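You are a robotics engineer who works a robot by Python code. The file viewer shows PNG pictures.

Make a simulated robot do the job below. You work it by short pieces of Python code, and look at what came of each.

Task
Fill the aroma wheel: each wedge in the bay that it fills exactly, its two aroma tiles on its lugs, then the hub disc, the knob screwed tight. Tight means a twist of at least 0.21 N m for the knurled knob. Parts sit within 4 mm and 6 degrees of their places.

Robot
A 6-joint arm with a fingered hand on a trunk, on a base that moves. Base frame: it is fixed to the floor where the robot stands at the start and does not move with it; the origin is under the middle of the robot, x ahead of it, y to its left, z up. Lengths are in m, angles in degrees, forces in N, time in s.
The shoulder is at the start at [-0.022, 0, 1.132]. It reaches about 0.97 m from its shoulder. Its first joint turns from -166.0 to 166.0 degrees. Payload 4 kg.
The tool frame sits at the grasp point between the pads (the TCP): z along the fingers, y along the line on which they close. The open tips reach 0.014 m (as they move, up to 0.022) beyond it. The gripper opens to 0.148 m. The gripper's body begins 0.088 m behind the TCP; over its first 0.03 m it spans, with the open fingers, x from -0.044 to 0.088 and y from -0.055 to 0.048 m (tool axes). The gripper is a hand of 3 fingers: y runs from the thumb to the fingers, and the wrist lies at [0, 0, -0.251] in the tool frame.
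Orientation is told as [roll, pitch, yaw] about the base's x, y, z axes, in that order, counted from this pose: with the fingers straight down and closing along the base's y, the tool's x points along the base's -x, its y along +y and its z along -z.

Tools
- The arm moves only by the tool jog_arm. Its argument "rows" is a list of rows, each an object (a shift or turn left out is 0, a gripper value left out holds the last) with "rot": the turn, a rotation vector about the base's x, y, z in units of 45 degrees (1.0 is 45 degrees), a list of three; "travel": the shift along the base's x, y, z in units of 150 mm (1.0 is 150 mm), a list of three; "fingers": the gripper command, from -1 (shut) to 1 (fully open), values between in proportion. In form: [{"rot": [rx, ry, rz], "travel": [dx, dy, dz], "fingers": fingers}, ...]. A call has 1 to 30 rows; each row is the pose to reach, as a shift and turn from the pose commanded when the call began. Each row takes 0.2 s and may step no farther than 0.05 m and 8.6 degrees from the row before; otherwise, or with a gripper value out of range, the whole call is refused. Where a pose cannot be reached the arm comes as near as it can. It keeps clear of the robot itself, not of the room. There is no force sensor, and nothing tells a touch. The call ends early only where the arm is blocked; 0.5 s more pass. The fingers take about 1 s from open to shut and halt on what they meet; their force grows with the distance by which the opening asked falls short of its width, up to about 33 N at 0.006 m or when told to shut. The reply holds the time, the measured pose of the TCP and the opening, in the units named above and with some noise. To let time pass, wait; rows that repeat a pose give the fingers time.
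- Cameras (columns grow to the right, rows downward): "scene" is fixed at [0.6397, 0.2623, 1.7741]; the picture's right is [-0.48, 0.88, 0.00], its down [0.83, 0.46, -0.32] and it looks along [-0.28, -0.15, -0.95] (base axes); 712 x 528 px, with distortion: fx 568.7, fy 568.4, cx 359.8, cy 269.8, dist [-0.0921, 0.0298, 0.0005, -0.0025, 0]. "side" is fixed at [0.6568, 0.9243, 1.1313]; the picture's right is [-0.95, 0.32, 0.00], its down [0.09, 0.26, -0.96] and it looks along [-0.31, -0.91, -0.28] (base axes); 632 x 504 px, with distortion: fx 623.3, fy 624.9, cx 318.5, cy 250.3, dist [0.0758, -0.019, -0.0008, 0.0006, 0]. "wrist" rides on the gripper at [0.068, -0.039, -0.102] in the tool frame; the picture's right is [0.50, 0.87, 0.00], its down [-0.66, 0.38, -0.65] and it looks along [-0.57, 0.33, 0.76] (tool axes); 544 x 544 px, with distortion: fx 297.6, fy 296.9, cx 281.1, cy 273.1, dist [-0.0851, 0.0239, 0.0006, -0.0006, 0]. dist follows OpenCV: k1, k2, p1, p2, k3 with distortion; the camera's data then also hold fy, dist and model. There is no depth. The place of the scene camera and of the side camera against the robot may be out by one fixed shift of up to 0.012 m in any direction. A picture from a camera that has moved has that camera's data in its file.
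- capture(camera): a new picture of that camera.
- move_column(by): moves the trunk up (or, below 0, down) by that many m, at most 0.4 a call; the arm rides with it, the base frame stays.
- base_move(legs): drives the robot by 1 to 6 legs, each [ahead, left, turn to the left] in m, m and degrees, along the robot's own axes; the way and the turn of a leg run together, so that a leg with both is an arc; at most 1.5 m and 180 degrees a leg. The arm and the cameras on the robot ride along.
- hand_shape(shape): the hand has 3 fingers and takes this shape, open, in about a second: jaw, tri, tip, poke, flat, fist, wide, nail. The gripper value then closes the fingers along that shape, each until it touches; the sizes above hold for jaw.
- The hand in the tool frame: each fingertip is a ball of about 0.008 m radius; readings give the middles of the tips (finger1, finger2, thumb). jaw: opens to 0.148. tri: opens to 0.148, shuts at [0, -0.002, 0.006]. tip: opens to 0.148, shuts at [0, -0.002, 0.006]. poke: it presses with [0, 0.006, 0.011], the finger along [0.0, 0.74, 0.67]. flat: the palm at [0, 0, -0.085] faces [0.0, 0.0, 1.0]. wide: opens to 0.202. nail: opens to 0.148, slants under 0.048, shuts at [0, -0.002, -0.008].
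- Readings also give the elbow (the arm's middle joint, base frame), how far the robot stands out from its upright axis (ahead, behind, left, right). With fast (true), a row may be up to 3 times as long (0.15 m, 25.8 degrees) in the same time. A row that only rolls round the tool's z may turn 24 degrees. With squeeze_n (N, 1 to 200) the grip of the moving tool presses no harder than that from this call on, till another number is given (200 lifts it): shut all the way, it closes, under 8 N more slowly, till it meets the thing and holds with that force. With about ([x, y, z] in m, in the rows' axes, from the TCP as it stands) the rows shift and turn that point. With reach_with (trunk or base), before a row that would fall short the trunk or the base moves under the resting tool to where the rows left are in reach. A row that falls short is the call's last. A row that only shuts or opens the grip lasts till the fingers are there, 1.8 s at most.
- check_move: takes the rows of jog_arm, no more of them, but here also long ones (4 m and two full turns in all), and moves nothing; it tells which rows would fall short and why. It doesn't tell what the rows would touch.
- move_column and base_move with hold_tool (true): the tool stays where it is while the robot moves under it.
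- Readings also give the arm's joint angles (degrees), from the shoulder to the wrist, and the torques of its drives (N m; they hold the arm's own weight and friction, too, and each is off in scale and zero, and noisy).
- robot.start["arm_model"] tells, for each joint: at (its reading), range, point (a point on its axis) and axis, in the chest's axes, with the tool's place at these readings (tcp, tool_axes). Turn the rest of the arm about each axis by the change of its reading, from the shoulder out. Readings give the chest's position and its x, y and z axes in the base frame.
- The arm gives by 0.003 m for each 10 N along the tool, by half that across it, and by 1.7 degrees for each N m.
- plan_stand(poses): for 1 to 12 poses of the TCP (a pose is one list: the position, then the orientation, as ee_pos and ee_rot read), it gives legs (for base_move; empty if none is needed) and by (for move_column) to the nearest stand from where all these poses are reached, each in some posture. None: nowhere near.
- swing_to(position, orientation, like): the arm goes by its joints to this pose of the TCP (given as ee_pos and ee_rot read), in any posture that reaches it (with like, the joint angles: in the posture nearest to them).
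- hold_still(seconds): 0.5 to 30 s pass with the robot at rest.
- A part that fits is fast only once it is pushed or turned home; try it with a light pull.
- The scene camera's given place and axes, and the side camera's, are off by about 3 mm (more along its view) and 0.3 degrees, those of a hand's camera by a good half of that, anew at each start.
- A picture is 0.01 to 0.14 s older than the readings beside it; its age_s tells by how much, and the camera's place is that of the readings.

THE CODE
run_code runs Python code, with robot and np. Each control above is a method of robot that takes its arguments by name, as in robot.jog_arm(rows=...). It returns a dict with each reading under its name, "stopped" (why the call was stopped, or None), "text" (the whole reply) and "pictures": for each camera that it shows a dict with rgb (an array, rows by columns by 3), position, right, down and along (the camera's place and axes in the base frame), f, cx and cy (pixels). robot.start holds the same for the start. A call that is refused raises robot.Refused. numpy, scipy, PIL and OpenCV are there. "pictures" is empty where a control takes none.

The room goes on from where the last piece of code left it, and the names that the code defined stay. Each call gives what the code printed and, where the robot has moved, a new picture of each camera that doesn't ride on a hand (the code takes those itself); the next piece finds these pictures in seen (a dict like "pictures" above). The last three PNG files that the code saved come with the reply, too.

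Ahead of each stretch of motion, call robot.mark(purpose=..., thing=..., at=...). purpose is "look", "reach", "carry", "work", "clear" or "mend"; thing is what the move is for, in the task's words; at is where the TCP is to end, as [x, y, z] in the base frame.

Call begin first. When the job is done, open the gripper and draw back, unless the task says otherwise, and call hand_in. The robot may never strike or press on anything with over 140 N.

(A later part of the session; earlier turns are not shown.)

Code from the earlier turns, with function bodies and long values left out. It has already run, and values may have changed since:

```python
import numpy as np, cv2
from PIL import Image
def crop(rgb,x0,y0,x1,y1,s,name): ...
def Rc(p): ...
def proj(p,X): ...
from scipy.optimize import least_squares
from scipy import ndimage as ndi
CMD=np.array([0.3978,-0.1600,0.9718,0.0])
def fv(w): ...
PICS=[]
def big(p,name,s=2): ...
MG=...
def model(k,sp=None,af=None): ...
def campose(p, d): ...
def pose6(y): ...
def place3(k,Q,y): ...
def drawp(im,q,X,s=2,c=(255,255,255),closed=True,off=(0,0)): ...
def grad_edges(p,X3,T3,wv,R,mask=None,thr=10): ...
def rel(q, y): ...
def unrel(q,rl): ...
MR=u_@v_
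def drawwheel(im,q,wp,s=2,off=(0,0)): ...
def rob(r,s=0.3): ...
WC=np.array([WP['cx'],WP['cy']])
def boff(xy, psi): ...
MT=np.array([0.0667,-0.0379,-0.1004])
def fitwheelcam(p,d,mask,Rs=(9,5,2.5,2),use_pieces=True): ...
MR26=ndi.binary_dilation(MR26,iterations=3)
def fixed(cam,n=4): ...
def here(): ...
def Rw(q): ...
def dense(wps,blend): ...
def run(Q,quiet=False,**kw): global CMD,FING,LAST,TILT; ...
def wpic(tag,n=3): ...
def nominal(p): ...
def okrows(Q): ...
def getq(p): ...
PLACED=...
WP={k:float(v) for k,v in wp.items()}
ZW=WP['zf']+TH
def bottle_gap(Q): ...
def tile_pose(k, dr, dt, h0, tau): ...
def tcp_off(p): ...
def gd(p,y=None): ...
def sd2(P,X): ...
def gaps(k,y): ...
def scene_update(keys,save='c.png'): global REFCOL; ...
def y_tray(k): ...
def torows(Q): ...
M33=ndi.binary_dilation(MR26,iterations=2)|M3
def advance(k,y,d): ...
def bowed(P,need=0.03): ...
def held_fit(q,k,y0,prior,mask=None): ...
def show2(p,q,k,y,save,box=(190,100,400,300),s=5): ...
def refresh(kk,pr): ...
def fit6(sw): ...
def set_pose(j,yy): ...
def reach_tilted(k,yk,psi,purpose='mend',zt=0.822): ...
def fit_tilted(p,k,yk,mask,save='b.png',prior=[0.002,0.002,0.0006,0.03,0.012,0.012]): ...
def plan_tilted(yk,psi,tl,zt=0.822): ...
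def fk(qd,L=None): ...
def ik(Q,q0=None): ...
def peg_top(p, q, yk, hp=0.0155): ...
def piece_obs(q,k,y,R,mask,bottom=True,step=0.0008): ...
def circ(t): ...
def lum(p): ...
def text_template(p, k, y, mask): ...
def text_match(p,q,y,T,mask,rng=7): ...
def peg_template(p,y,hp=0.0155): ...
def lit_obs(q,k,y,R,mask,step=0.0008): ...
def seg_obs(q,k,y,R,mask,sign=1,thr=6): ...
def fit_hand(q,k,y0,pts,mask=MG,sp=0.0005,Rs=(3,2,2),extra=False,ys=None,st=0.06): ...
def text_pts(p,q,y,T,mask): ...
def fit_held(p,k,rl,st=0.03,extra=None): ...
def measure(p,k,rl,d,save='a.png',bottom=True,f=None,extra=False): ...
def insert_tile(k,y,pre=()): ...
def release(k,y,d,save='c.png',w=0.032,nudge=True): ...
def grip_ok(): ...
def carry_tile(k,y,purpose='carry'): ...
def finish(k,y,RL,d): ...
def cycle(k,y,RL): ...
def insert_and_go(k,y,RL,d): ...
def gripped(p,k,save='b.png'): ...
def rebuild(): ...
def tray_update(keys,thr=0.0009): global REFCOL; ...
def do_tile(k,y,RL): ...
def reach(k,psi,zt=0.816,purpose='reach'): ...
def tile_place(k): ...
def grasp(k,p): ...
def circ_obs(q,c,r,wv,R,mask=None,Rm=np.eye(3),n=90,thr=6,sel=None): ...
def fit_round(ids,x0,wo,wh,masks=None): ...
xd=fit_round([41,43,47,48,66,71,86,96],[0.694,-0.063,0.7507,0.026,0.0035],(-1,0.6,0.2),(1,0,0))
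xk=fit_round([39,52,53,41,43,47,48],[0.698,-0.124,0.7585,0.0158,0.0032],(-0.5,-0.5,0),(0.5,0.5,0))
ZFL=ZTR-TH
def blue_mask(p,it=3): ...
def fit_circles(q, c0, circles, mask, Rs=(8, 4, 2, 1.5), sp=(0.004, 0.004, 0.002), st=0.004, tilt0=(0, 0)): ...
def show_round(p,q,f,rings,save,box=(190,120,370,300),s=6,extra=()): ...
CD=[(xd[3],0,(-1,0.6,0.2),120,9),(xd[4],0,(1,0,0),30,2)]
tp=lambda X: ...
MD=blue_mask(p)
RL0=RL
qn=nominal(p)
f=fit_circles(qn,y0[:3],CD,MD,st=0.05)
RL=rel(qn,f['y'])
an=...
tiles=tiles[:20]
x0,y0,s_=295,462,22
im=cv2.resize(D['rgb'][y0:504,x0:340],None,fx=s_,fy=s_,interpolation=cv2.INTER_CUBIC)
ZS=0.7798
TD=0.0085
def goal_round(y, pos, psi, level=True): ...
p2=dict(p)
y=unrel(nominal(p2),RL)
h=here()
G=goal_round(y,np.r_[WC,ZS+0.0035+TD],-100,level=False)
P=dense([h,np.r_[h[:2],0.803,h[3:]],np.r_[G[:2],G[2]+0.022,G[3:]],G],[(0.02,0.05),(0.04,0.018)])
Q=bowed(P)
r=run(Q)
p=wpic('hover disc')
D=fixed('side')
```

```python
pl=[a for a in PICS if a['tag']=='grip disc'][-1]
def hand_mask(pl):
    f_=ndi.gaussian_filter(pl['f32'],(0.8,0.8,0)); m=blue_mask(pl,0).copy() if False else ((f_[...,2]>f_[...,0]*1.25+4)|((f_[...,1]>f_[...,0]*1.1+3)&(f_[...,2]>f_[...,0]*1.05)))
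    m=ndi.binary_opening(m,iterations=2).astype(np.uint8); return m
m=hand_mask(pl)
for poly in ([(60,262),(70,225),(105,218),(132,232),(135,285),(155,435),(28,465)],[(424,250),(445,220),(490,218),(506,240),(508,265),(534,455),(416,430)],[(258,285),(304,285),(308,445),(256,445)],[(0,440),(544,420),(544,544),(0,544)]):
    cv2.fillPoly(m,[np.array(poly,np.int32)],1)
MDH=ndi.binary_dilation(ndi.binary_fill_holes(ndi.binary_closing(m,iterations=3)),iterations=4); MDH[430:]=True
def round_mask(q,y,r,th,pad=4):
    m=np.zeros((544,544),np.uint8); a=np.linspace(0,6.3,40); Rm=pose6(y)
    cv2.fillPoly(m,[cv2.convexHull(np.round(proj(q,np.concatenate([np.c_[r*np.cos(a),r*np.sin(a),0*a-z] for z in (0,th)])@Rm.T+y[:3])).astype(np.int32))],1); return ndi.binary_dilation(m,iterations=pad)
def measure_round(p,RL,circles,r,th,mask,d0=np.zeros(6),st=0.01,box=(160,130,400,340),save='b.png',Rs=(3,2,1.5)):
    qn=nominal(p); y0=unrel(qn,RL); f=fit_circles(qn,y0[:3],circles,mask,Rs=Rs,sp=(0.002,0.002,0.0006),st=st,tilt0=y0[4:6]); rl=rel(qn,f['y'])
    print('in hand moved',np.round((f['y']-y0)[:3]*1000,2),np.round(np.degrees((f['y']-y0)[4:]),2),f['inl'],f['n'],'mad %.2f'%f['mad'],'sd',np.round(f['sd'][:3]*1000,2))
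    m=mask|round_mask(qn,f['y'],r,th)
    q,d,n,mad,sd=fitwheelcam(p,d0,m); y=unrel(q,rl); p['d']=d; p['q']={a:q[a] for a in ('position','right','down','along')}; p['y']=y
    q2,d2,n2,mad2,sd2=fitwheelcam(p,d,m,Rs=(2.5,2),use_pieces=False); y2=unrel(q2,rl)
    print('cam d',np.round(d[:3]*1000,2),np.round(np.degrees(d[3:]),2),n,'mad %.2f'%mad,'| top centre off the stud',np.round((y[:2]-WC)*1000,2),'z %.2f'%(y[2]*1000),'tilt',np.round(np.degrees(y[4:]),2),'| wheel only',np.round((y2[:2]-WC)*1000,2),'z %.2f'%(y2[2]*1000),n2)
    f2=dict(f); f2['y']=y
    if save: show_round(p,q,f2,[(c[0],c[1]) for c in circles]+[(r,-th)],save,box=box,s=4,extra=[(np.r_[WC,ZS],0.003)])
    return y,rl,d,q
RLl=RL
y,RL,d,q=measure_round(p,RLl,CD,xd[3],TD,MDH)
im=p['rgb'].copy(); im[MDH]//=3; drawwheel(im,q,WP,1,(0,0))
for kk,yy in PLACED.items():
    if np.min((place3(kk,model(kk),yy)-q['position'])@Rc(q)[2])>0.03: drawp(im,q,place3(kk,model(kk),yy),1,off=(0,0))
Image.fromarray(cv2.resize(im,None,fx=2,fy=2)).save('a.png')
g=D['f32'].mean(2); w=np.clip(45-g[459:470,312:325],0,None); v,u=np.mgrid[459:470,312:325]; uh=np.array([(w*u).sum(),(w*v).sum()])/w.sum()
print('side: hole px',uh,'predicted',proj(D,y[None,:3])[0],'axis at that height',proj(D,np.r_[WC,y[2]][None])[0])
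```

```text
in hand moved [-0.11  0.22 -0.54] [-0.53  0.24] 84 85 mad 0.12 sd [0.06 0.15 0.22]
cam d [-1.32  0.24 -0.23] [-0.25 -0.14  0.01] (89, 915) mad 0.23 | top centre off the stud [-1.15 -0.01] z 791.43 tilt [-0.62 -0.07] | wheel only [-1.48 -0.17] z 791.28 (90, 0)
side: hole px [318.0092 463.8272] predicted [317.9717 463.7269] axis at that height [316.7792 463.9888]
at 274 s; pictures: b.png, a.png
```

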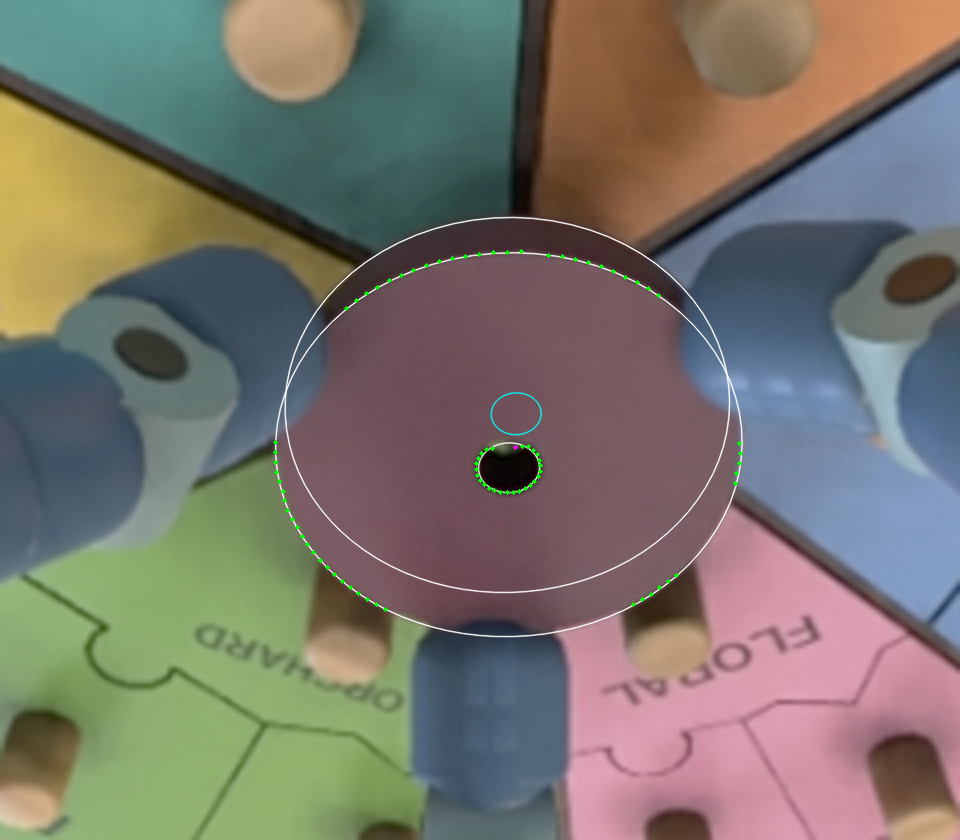

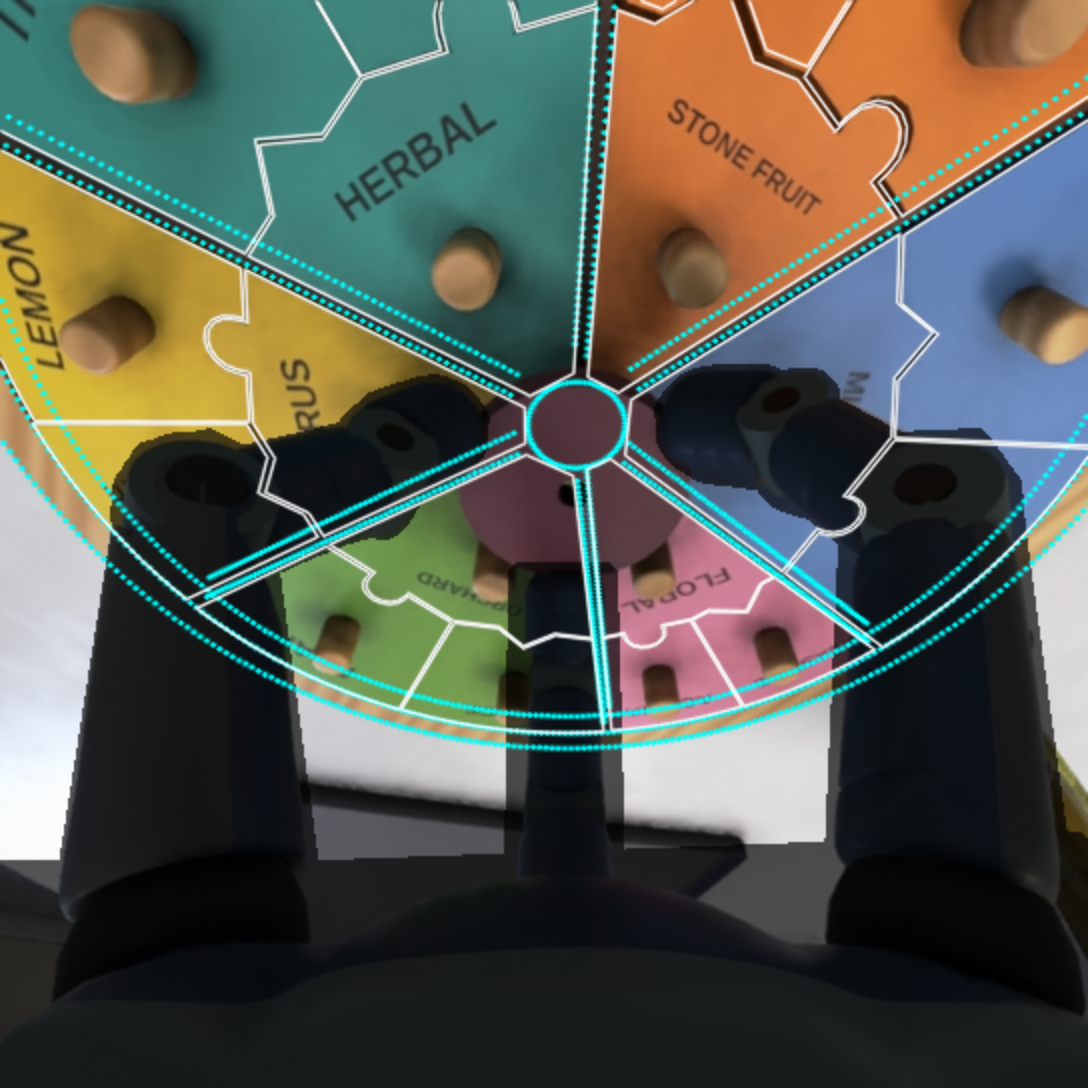

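```python
h=here(); cor=np.r_[WC-y[:2],0]+[0.0001,0,0]; Q=[]
for fr,dz in ((1,0.0008),(1,0.002),(1,0.004),(1,0.007)): G=h.copy(); G[:3]+=fr*cor-[0,0,dz]; Q.append(G)
r=run(Q); print(r['fingertips'],r['joint torques'])
p=wpic('in disc'); y,RL,d,q=measure_round(p,RL,CD,xd[3],TD,MDH,d0=d,st=0.03)
```

```text
rows 4 t 274.8 cmd [   0.502     0.4619    0.7931 -100.       -1.        0.        0.    ] err mm [-0.6  0.8  0.5] rot [0.1, 0.2, -99.9] w 0.0462 stop None
[[0.0272, 0.0162, 0.0047], [-0.0268, 0.0148, 0.0052], [0.0005, -0.0287, 0.0049]] [-1.98, -21.52, 0.61, -5.2, -0.15, -0.18, -0.05]
in hand moved [-0.06 -0.33 -0.05] [ 0.13 -0.17] 89 90 mad 0.13 sd [0.07 0.13 0.2 ]
cam d [-0.74  0.94  0.76] [-0.2  -0.17  0.03] (85, 882) mad 0.24 | top centre off the stud [0.7  0.47] z 785.31 tilt [-0.44 -0.26] | wheel only [0.57 0.5 ] z 785.23 (85, 0)
at 275 s; pictures: scene, side, b.png
```

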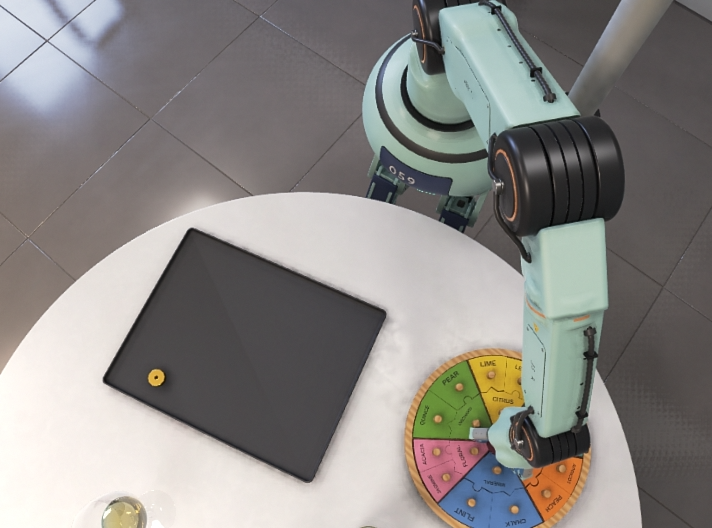

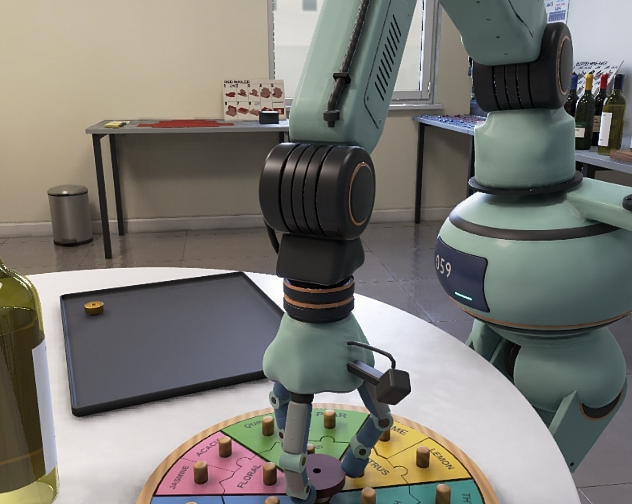

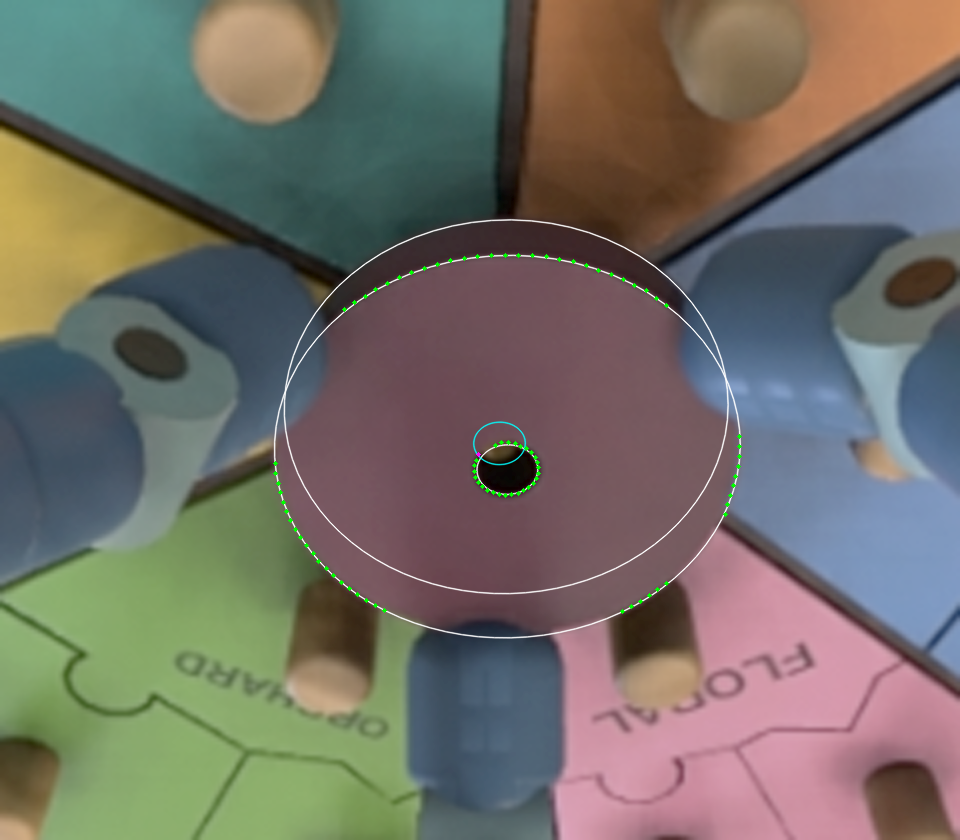

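```python
h=here(); cor=np.r_[(WC-y[:2])*0.7,0]; dz=y[2]-(ZW+TD)-0.0005; Q=[]
for fr in (0.15,0.42,0.72,0.92,1): G=h.copy(); G[:3]+=cor-[0,0,dz*fr]; Q.append(G)
r=run(Q); print(r['fingertips'],r['joint torques'])
p=wpic('in disc'); y,RL,d,q=measure_round(p,RL,CD[:1],xd[3],TD,MDH,d0=d,st=0.03)
D=fixed('side'); crop(D['rgb'],260,430,380,504,8,'c.png')
```

```text
rows 5 t 276.1 cmd [   0.5016    0.4616    0.7774 -100.       -1.        0.        0.    ] err mm [-1.8 -0.5  0.9] rot [0.1, 0.2, -99.9] w 0.0466 stop None
[[0.0274, 0.0165, 0.0051], [-0.0274, 0.0163, 0.0042], [0.0005, -0.0287, 0.0049]] [-1.48, -20.69, -0.04, -4.71, -0.09, 0.0, -0.05]
in hand moved [ 0.11  0.13 -0.05] [ 0.21 -0.07] 55 55 mad 0.05 sd [0.1  0.18 0.25]
cam d [-0.92  0.2   0.59] [-0.2  -0.18  0.05] (76, 801) mad 0.22 | top centre off the stud [ 0.17 -0.47] z 769.33 tilt [-0.23 -0.34] | wheel only [-0.04 -0.36] z 769.36 (76, 0)
at 276 s; pictures: scene, side, b.png, c.png
```

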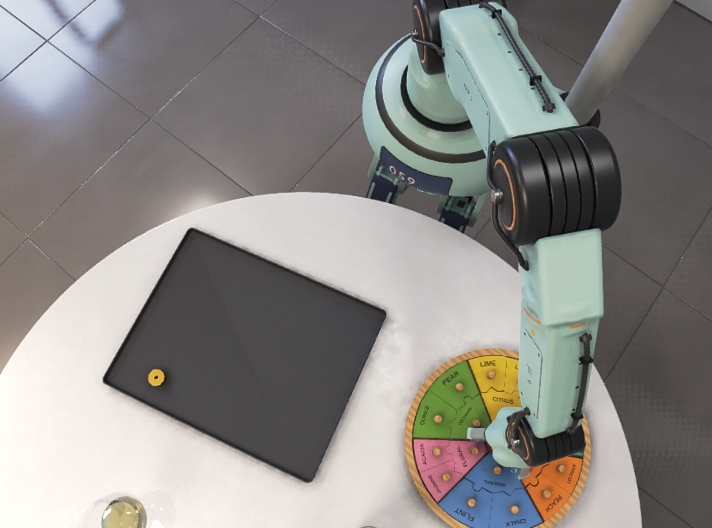

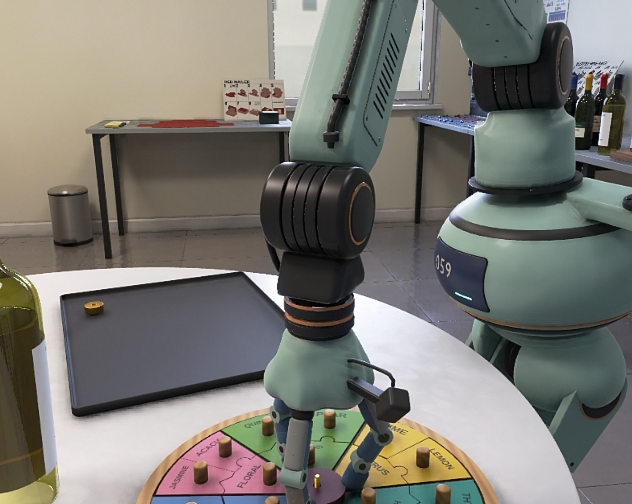

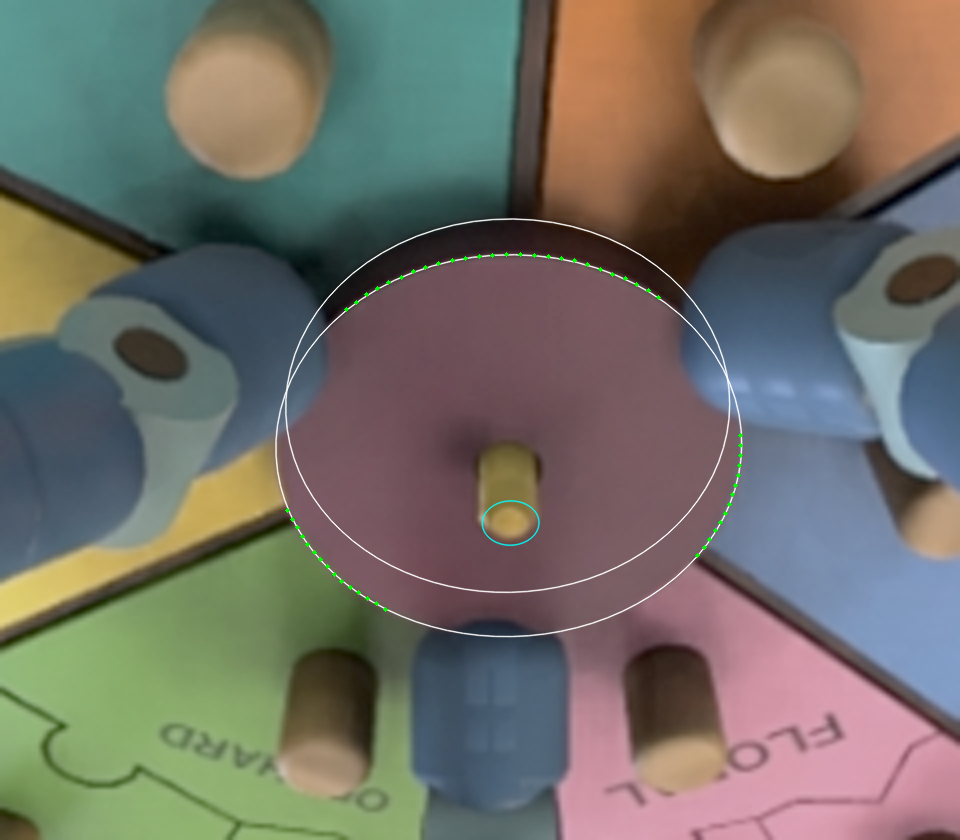

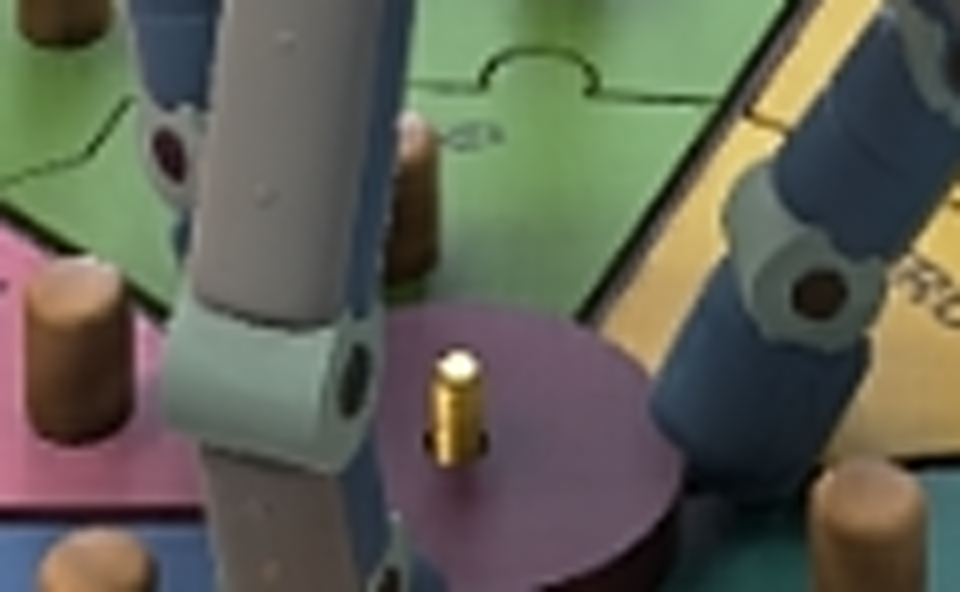

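```python
robot.mark(purpose='clear',thing='hub disc',at=[float(CMD[0]),float(CMD[1]),0.816])
G=here(); G[4]=fv(0.064); r=run([G]); print(r['fingertips'],r["joints allow a turn about the tool's z of"])
p=wpic('rel disc'); assert circ(r['fingertips'])[1]>36
psi=34; wk=fv(0.046); zg=ZFL+0.0188; g=xk[:2]-boff(xk[:2],psi); h=here()
Q=bowed(dense([h,[h[0],h[1],0.818,h[3],h[4]],[g[0],g[1],zg+0.052,psi,wk],[g[0],g[1],zg+0.018,psi,wk]],[(0.018,0.06),(0.05,0.025)]))
Q[:,4]=np.where(np.arange(len(Q))<6,h[4],wk); okrows(Q); print(np.round(Q[:5,:4],3).tolist(),bottle_gap(Q))
robot.mark(purpose='reach',thing='knurled knob',at=[float(g[0]),float(g[1]),float(zg)])
r=run(Q); print(r['fingertips'])
p=wpic('pre knob'); p['noq']=True; qn=nominal(p)
CK=[(xk[3],0,(-0.5,-0.5,0),96,9),(xk[4],0,(0.5,0.5,0),24,2)]
f=fit_circles(qn,xk[:3],CK,blue_mask(p)); e=f['x'][:3]-xk[:3]; print(np.round(e*1000,2),np.degrees(f['x'][3:]),f['inl'],f['n'],f['mad'],f['sd'][:3]*1000)
show_round(p,qn,f,[(xk[3],0),(xk[4],0),(xk[3],-0.0155)],'b.png',box=(180,130,380,330),s=5)
D=fixed('side'); crop(D['rgb'],260,430,380,504,8,'c.png')
```

```text
rows 1 t 277.4 cmd [   0.5016    0.4616    0.7774 -100.       -0.1351    0.        0.    ] err mm [-1.8 -0.4  1. ] rot [0.2, 0.2, -99.9] w 0.0688 stop None
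[[0.0366, 0.0209, 0.0052], [-0.0385, 0.0228, 0.005], [0.0003, -0.0403, 0.0056]] [110.0, -220.0]
[[0.502, 0.462, 0.786, -100.0], [0.502, 0.459, 0.808, -99.518], [0.509, 0.439, 0.817, -94.827], [0.519, 0.409, 0.818, -88.029], [0.531, 0.374, 0.817, -79.925]] 0.0893252708175792
rows 22 t 282.3 cmd [ 0.6966 -0.1225  0.779  34.     -0.3784  0.      0.    ] err mm [ 2.  -2.6 -0.2] rot [0.1, 0.0, 34.1] w 0.0453 stop None
[[0.0273, 0.0161, 0.0063], [-0.0254, 0.0151, 0.006], [0.0003, -0.0305, 0.0055]]
[-0.37  2.5  -2.44] [ 0.0265 -0.0088] 96 119 0.26039784705187285 [0.0793 0.1577 0.2728]
at 282 s; pictures: scene, side, b.png, c.png
```

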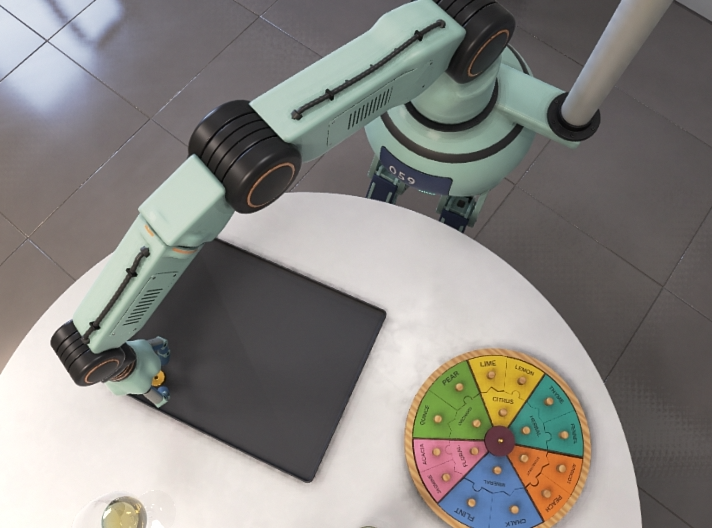

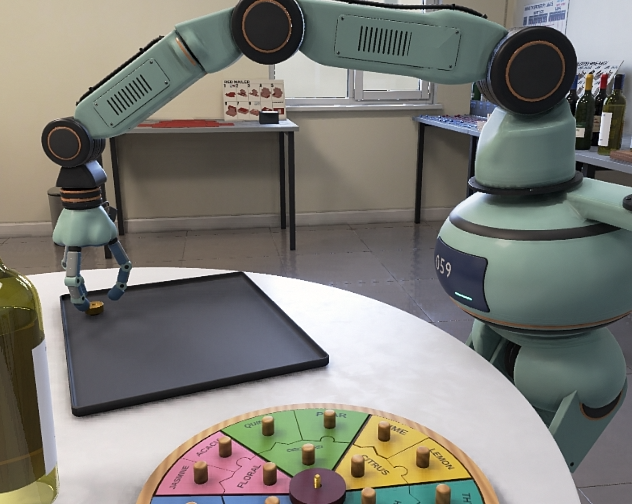

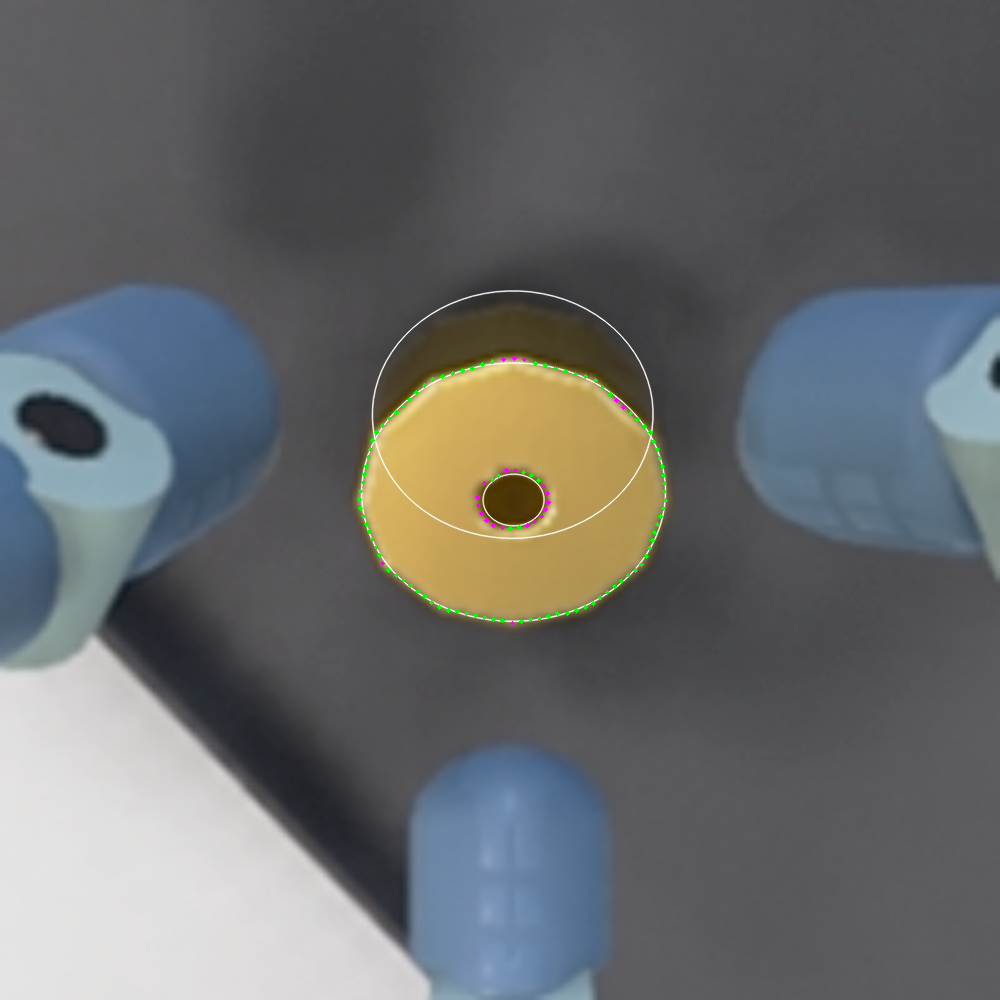

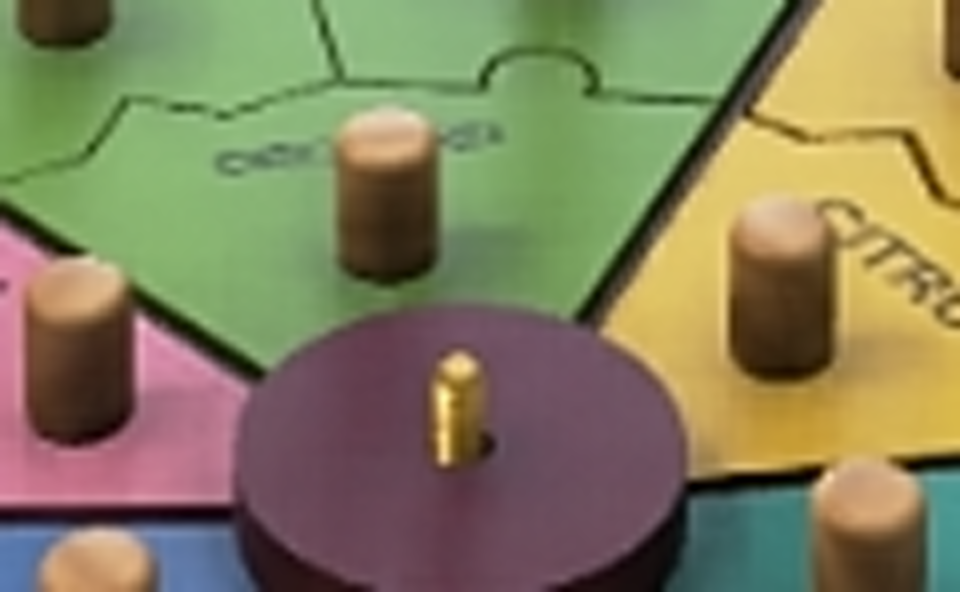

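```python
def gon(Rv,ph,n=8,N=12):
    V=np.c_[np.cos(ph+np.arange(N+1)*2*np.pi/N),np.sin(ph+np.arange(N+1)*2*np.pi/N),np.zeros(N+1)]
    t=(np.arange(n)+0.5)/n; t=0.12+0.76*t
    P=(V[:-1,None]*(1-t)[None,:,None]+V[1:,None]*t[None,:,None]).reshape(-1,3); T=np.repeat(V[1:]-V[:-1],n,0); return P*Rv,T/np.linalg.norm(T,axis=1,keepdims=True)
def gon_obs(q,c,Rv,ph,R,mask,Rm=np.eye(3),wv=(-0.5,-0.5,0),thr=6):
    P,T=gon(1,ph); X=c+Rv*P@Rm.T; uv=proj(q,X); tv=proj(q,X+T@Rm.T*0.0005)-uv; nv=np.c_[-tv[:,1],tv[:,0]]; o=proj(q,X+P@Rm.T*0.0005)-uv; sg=np.sign((nv*o).sum(1).mean())
    E,nv,ok=grad_edges(q,X,sg*T@Rm.T,np.array(wv,float),R,mask,thr); return np.nonzero(ok)[0],E[ok],nv[ok]
# cameras of the disc pictures, from the disc itself
pd_=[a for a in PICS if a['tag']=='pre disc'][-1]; qq=nominal(pd_); ff=fit_circles(qq,xd[:3],CD,blue_mask(pd_)); qd=campose(qq,np.r_[xd[:3]-ff['x'][:3],0,0,0])
views=[(getq(PICS[i]),ndi.binary_dilation(M33 if PICS[i]['tag'].startswith('pre') else MG),0.0003) for i in (39,52,53,41,43,47,48)]+[(qd,blue_mask(pd_),0.0004),(campose(qn,np.array([0,-0.0012,0,0,0,0])),blue_mask(p),None)]
best=None
for ph in np.radians([0,10,20]):
    x=np.r_[xk[:3],0.0150,ph,0.0032,0,np.zeros(3*len(views))]
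    for R in (2.5,1.5):
        ob=[(gon_obs(q,x[:3]+x[7+3*j:10+3*j],x[3],x[4],R,m),circ_obs(q,x[:3]+x[7+3*j:10+3*j],x[5],(0.5,0.5,0),1.5,m,n=24)) for j,(q,m,s) in enumerate(views)]
        def res(v):
            out=[]; P,_=gon(v[3],v[4])
            for j,((q,m,s),(o,h)) in enumerate(zip(views,ob)):
                c=v[:3]+v[7+3*j:10+3*j]
                out.append(rob(((proj(q,c+P[o[0]])-o[1])*o[2]).sum(1)+v[6],0.3)); out.append(rob(((proj(q,c+v[5]*h[0])-h[1])*h[2]).sum(1)-v[6],0.3))
                out.append(v[7+3*j:10+3*j]/(s if s else np.array([0.003,0.003,0.001]))*0.5)
            return np.concatenate(out)
        r=least_squares(res,x,x_scale=np.r_[[1e-3]*4,0.05,1e-3,0.3,[1e-3]*(3*len(views))]); x=r.x
    print(np.round(x[:4]*1000,2),np.round(np.degrees(x[4]),1),round(x[5]*1000,2),'bias px %.2f'%x[6],'cost %.1f'%r.cost,np.round(x[-3:]*1000,2))
    if best is None or r.cost<best[0]: best=(r.cost,x)
KX=best[1]
D=fixed('side'); x0,y0,s_=60,270,14; im=cv2.resize(D['rgb'][y0:330,x0:135],None,fx=s_,fy=s_,interpolation=cv2.INTER_CUBIC); im=(255*(im/255.)**0.6).astype(np.uint8)
tp=lambda X:np.round(((proj(D,X)-(x0,y0)+0.5)*s_-0.5)*16).astype(np.int32)
for z in (KX[2],ZFL): cv2.polylines(im,[tp(np.r_[KX[:2],z]+gon(KX[3],KX[4])[0])],True,(255,255,255),1,cv2.LINE_AA,4)
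Image.fromarray(im).save('a.png')
tl=[]
for q_,m_,s in (views[0],views[1],views[-2],views[-1]):
    j=[i for i,v in enumerate(views) if v[0] is q_][0]; c=KX[:3]+KX[7+3*j:10+3*j]; u=proj(q_,(c-[0,0,0.007])[None])[0]; sc=250/(0.024*300/(Rc(q_)[2]@(c-q_['position']))); M=np.array([[sc,0,250-u[0]*sc],[0,sc,250-u[1]*sc]])
    im=cv2.warpAffine(q_['rgb'],M,(500,500),flags=cv2.INTER_CUBIC); im=(255*(im/255.)**0.5).astype(np.uint8)
    for dz in (0,KX[2]-ZFL): cv2.polylines(im,[np.round((proj(q_,c-[0,0,dz]+gon(KX[3],KX[4])[0])@M[:,:2].T+M[:,2])*16).astype(np.int32)],True,(255,0,0),1,cv2.LINE_AA,4)
    tl.append(im)
Image.fromarray(np.vstack([np.hstack(tl[:2]),np.hstack(tl[2:])])).save('b.png')
```

```text
[ 698.36 -124.56  757.7    14.67] 3.9 3.58 bias px 0.48 cost 10.1 [-0.89 -0.03 -0.1 ]
[ 698.36 -124.55  757.7    14.69] 4.3 3.57 bias px 0.48 cost 10.2 [-0.88 -0.02 -0.12]
[ 698.37 -124.57  757.7    14.85] 24.1 3.54 bias px 0.44 cost 17.9 [-0.91 -0.06 -0.03]
at 282 s; pictures: a.png, b.png
```

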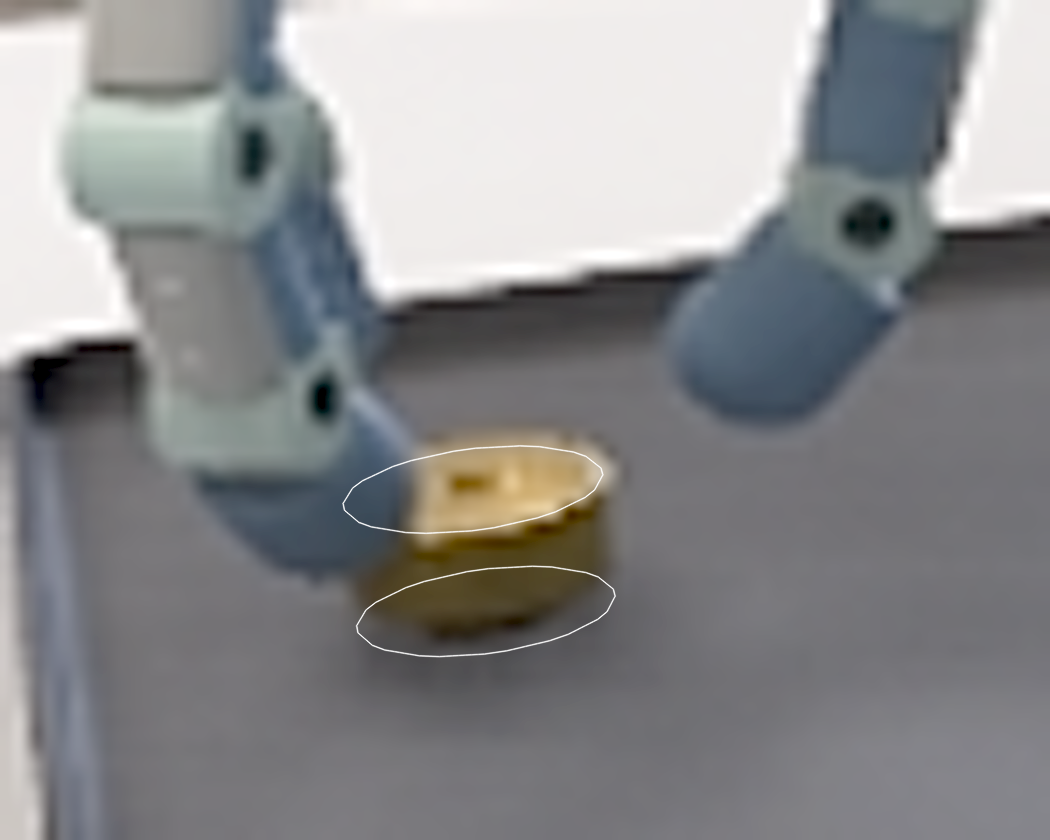

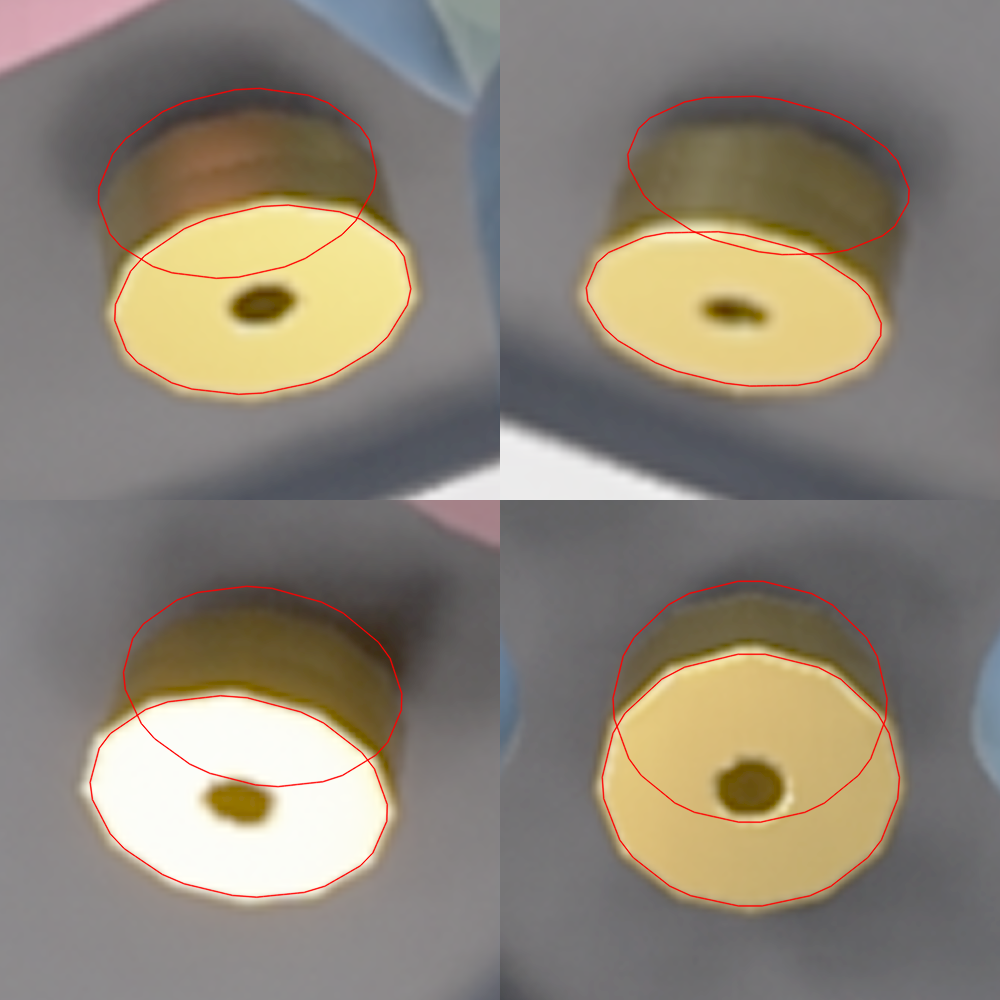

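```python
def fit_knob(q,y0,mask,Rs=(3,2,1.5),sp=(0.002,0.002,0.0006),st=0.01,hole=True,Rv=None,sy=0.2,bias=0.48,wv=(-0.5,-0.5,0)):
    Rv=KX[3] if Rv is None else Rv; y=np.array(y0,float); y0=y.copy(); P,_=gon(Rv,0)
    for R in Rs:
        Rm=pose6(y); o=gon_obs(q,y[:3],Rv,0,R,mask,Rm,wv=wv); h=circ_obs(q,y[:3],KX[5],-np.array(wv),min(R,2),mask,Rm,n=24) if hole and R<=3 else None
        def res(y):
            Rm=pose6(y); a=((proj(q,y[:3]+P[o[0]]@Rm.T)-o[1])*o[2]).sum(1)+bias
            return np.r_[a,((proj(q,y[:3]+KX[5]*h[0]@Rm.T)-h[1])*h[2]).sum(1)-bias] if h is not None and len(h[0]) else a
        r=least_squares(lambda y:np.r_[rob(res(y),0.3 if R<3 else 1.2),(y-y0)/np.r_[sp,sy,st,st]*0.4],y,x_scale=[1e-3]*3+[0.02]*3); y=r.x
    e=res(y); sd=np.sqrt(np.diag(np.linalg.pinv(r.jac.T@r.jac)))*0.4
    return dict(y=y,n=len(e),inl=int((np.abs(e)<0.6).sum()),mad=float(np.median(np.abs(e))),sd=sd,E=np.concatenate([o[1]]+([h[1]] if h is not None and len(h[0]) else [])),res=e,cost=r.cost)
def show_knob(p,q,f,save,box=(200,170,360,330),s=6,extra=()):
    x0,y0,x1,y1=box; im=cv2.resize(p['rgb'][y0:y1,x0:x1],None,fx=s,fy=s,interpolation=cv2.INTER_CUBIC); im=(255*(im/255.)**0.7).astype(np.uint8)
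    y=f['y']; Rm=pose6(y); tp=lambda uv:np.round(((uv-(x0,y0)+0.5)*s-0.5)*16).astype(np.int32); a=np.arange(13)*np.pi/6
    for dz in (0,-0.0125): cv2.polylines(im,[tp(proj(q,y[:3]+np.c_[KX[3]*np.cos(a),KX[3]*np.sin(a),0*a+dz]@Rm.T))],True,(255,0,0),1,cv2.LINE_AA,4)
    a=np.linspace(0,2*np.pi,80)
    for c_,r_ in extra: cv2.polylines(im,[tp(proj(q,c_+np.c_[r_*np.cos(a),r_*np.sin(a),0*a]))],True,(0,255,255),1,cv2.LINE_AA,4)
    for e,rs in zip(f['E'],f['res']): cv2.circle(im,tuple((tp(e)//16).tolist()),2,(0,160,0) if abs(rs)<0.6 else (255,0,255),-1)
    Image.fromarray(im).save(save)
e=np.array([-0.00089,0.00117,-0.0001])
G=here(); G[:3]=np.r_[KX[:2],ZFL+0.0189]+e*[0.8,0.8,0.7]-p['b']; h=here(); G2=G.copy(); G2[4]=-1
r=run([h*0.65+G*0.35,h*0.2+G*0.8,G,G2],squeeze_n=7); print(r['fingertips'],circ(r['fingertips']))
p=wpic('grip knob'); p['noq']=True; MK0=blue_mask(p); qn=nominal(p); yk=np.r_[KX[:3],KX[4],0,0]
f=fit_knob(qn,yk,MK0,Rs=(8,4,2,1.5),sp=(0.004,0.004,0.001)); print(np.round((f['y']-yk)[:3]*1000,2),np.degrees((f['y']-yk)[3:]),f['inl'],f['n'],f['mad'],f['sd'][:3]*1000)
show_knob(p,qn,f,'b.png'); RL=rel(qn,f['y']); print('knob top in tool',np.round((MR.T@RL[1]+MT)*1000,1))
D=fixed('side'); crop(D['rgb'],60,270,135,330,14,'a.png')
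```

```text
rows 4 t 284.5 cmd [ 0.6958 -0.1215  0.761  34.     -1.      0.      0.    ] err mm [ 0.5 -0.5 -0.3] rot [0.1, 0.1, 33.9] w 0.023 stop None
[[0.0191, 0.0107, 0.0065], [-0.0169, 0.0109, 0.006], [0.0005, -0.0193, 0.0056]] (array([1. , 1.1]), 20.4)
[-1.96  2.61  1.  ] [ 1.639   0.3094 -0.5138] 94 98 0.14138223594293603 [0.0887 0.1683 0.2465]
knob top in tool [0.1 2.1 2.3]
at 284 s; pictures: scene, side, b.png, a.png
```

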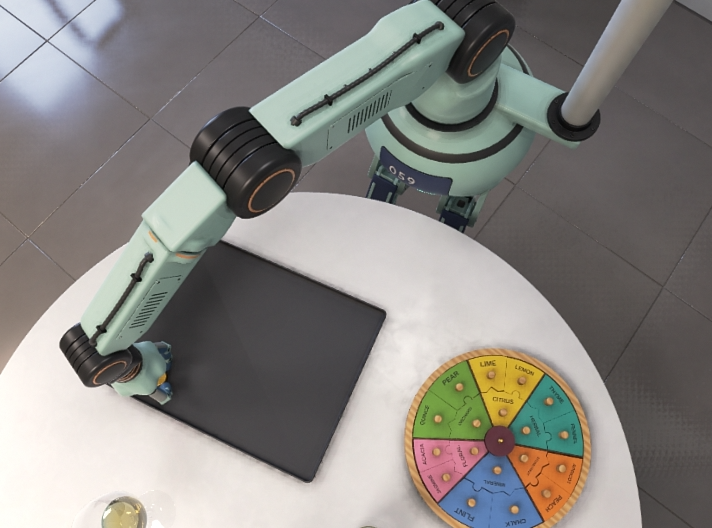

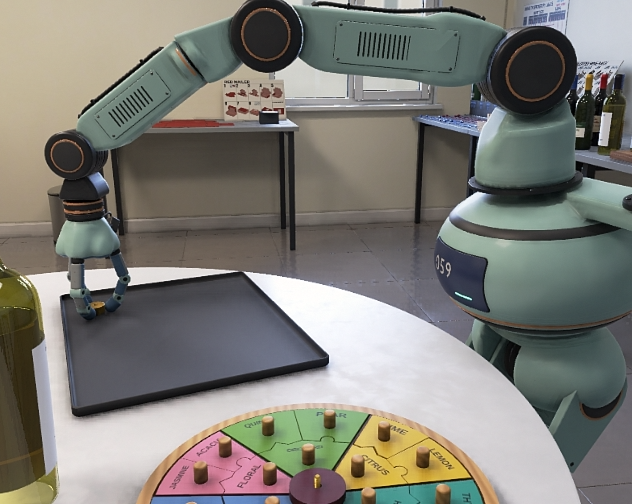

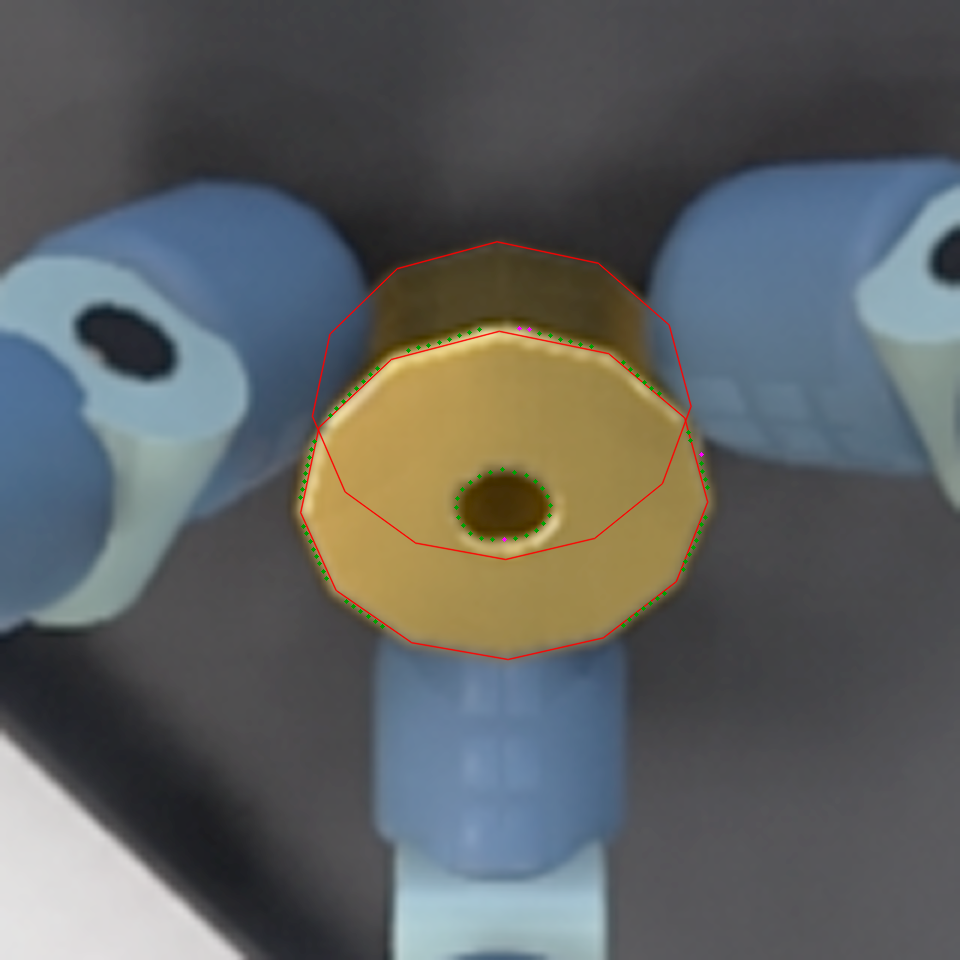

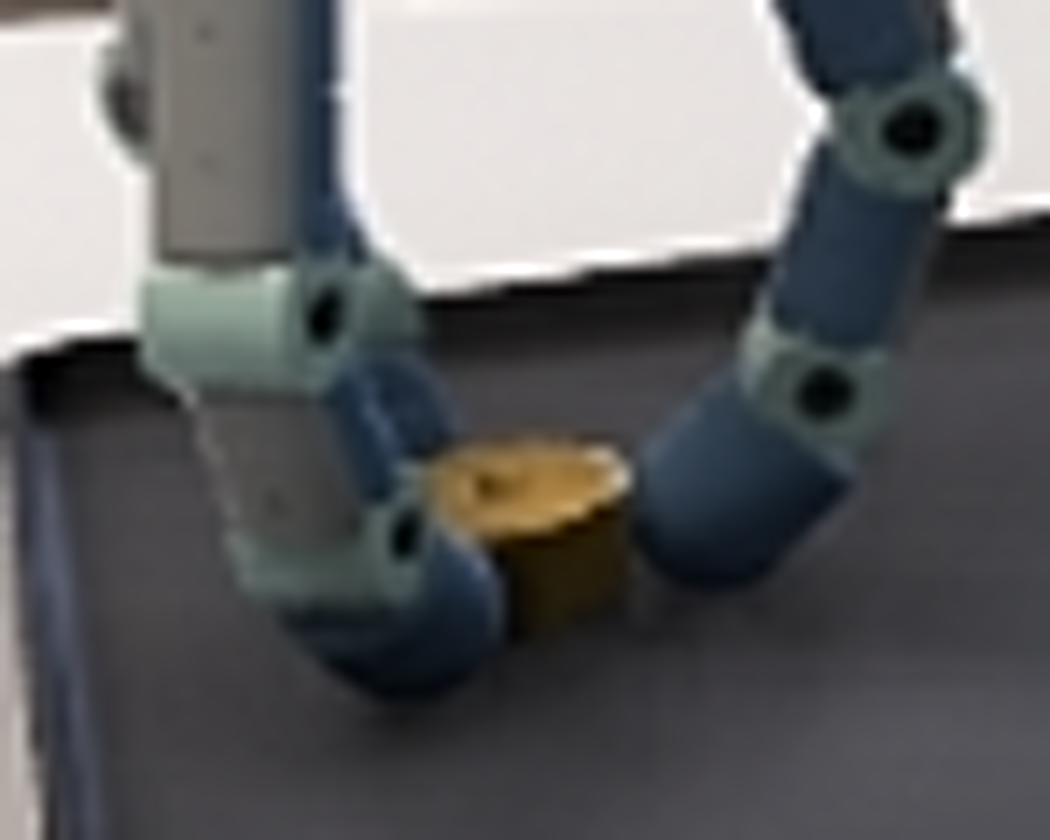

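```python
HK=0.0155
f=fit_knob(qn,np.r_[f['y'][:2],KX[2]+0.0004,f['y'][3],0,0],MK0,Rs=(2,1.5),sp=(0.004,0.004,0.0002),st=0.004); RL=rel(qn,f['y']); print('knob top in tool',np.round((MR.T@RL[1]+MT)*1000,1),f['mad'])
p2=dict(p); p2.pop('b'); y=unrel(nominal(p2),RL); h=here()
G=goal_round(y,np.r_[WC,ZS+0.0035+HK],112,level=False); G[:2]-=boff(G[:2],G[3])-boff(h[:2],h[3])
P=dense([h,np.r_[h[:2],0.798,h[3:]],np.r_[G[:2],G[2]+0.021,G[3:]],G],[(0.02,0.05),(0.04,0.018)]); Q=bowed(P); okrows(Q)
print(np.round(Q[:,:4],3).tolist(),bottle_gap(Q))
robot.mark(purpose='carry',thing='knurled knob',at=[float(G[0]),float(G[1]),float(G[2]-0.0045)])
r=run(Q,squeeze_n=10); print(r['fingertips'],circ(r['fingertips']),r["joints allow a turn about the tool's z of"],r['joint angles'])
p=wpic('hover knob'); big(p,'a.png')
D=fixed('side'); crop(D['rgb'],260,420,380,504,8,'c.png')
```

```text
knob top in tool [-0.1  2.2  2.6] 0.20866464307693444
[[0.696, -0.122, 0.77, 34.0], [0.694, -0.115, 0.791, 34.809], [0.685, -0.087, 0.799, 38.571], [0.671, -0.047, 0.801, 43.932], [0.657, -0.002, 0.803, 49.939], [0.642, 0.043, 0.805, 55.946], [0.627, 0.088, 0.807, 61.953], [0.612, 0.133, 0.809, 67.959], [0.597, 0.178, 0.811, 73.966], [0.583, 0.223, 0.812, 79.973], [0.568, 0.268, 0.814, 85.98], [0.553, 0.312, 0.816, 91.986], [0.538, 0.357, 0.818, 97.989], [0.525, 0.397, 0.82, 103.326], [0.515, 0.429, 0.821, 107.51], [0.507, 0.451, 0.819, 110.523], [0.504, 0.462, 0.808, 111.942], [0.504, 0.462, 0.801, 112.0]] 0.08807251629678971
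rows 18 t 288.5 cmd [  0.5036   0.4623   0.8014 112.      -1.       0.       0.    ] err mm [ 0.  -0.3 -0.5] rot [0.2, 0.3, 112.0] w 0.0231 stop None
[[0.018, 0.0103, 0.0042], [-0.0175, 0.0101, 0.0061], [0.0005, -0.0193, 0.0056]] (array([0.3, 0.8]), 20.1) [330.0, -10.0] [-38.3, 50.4, 0.0, 88.2, -7.8, 36.2, -157.6]
at 288 s; pictures: scene, side, a.png, c.png
```

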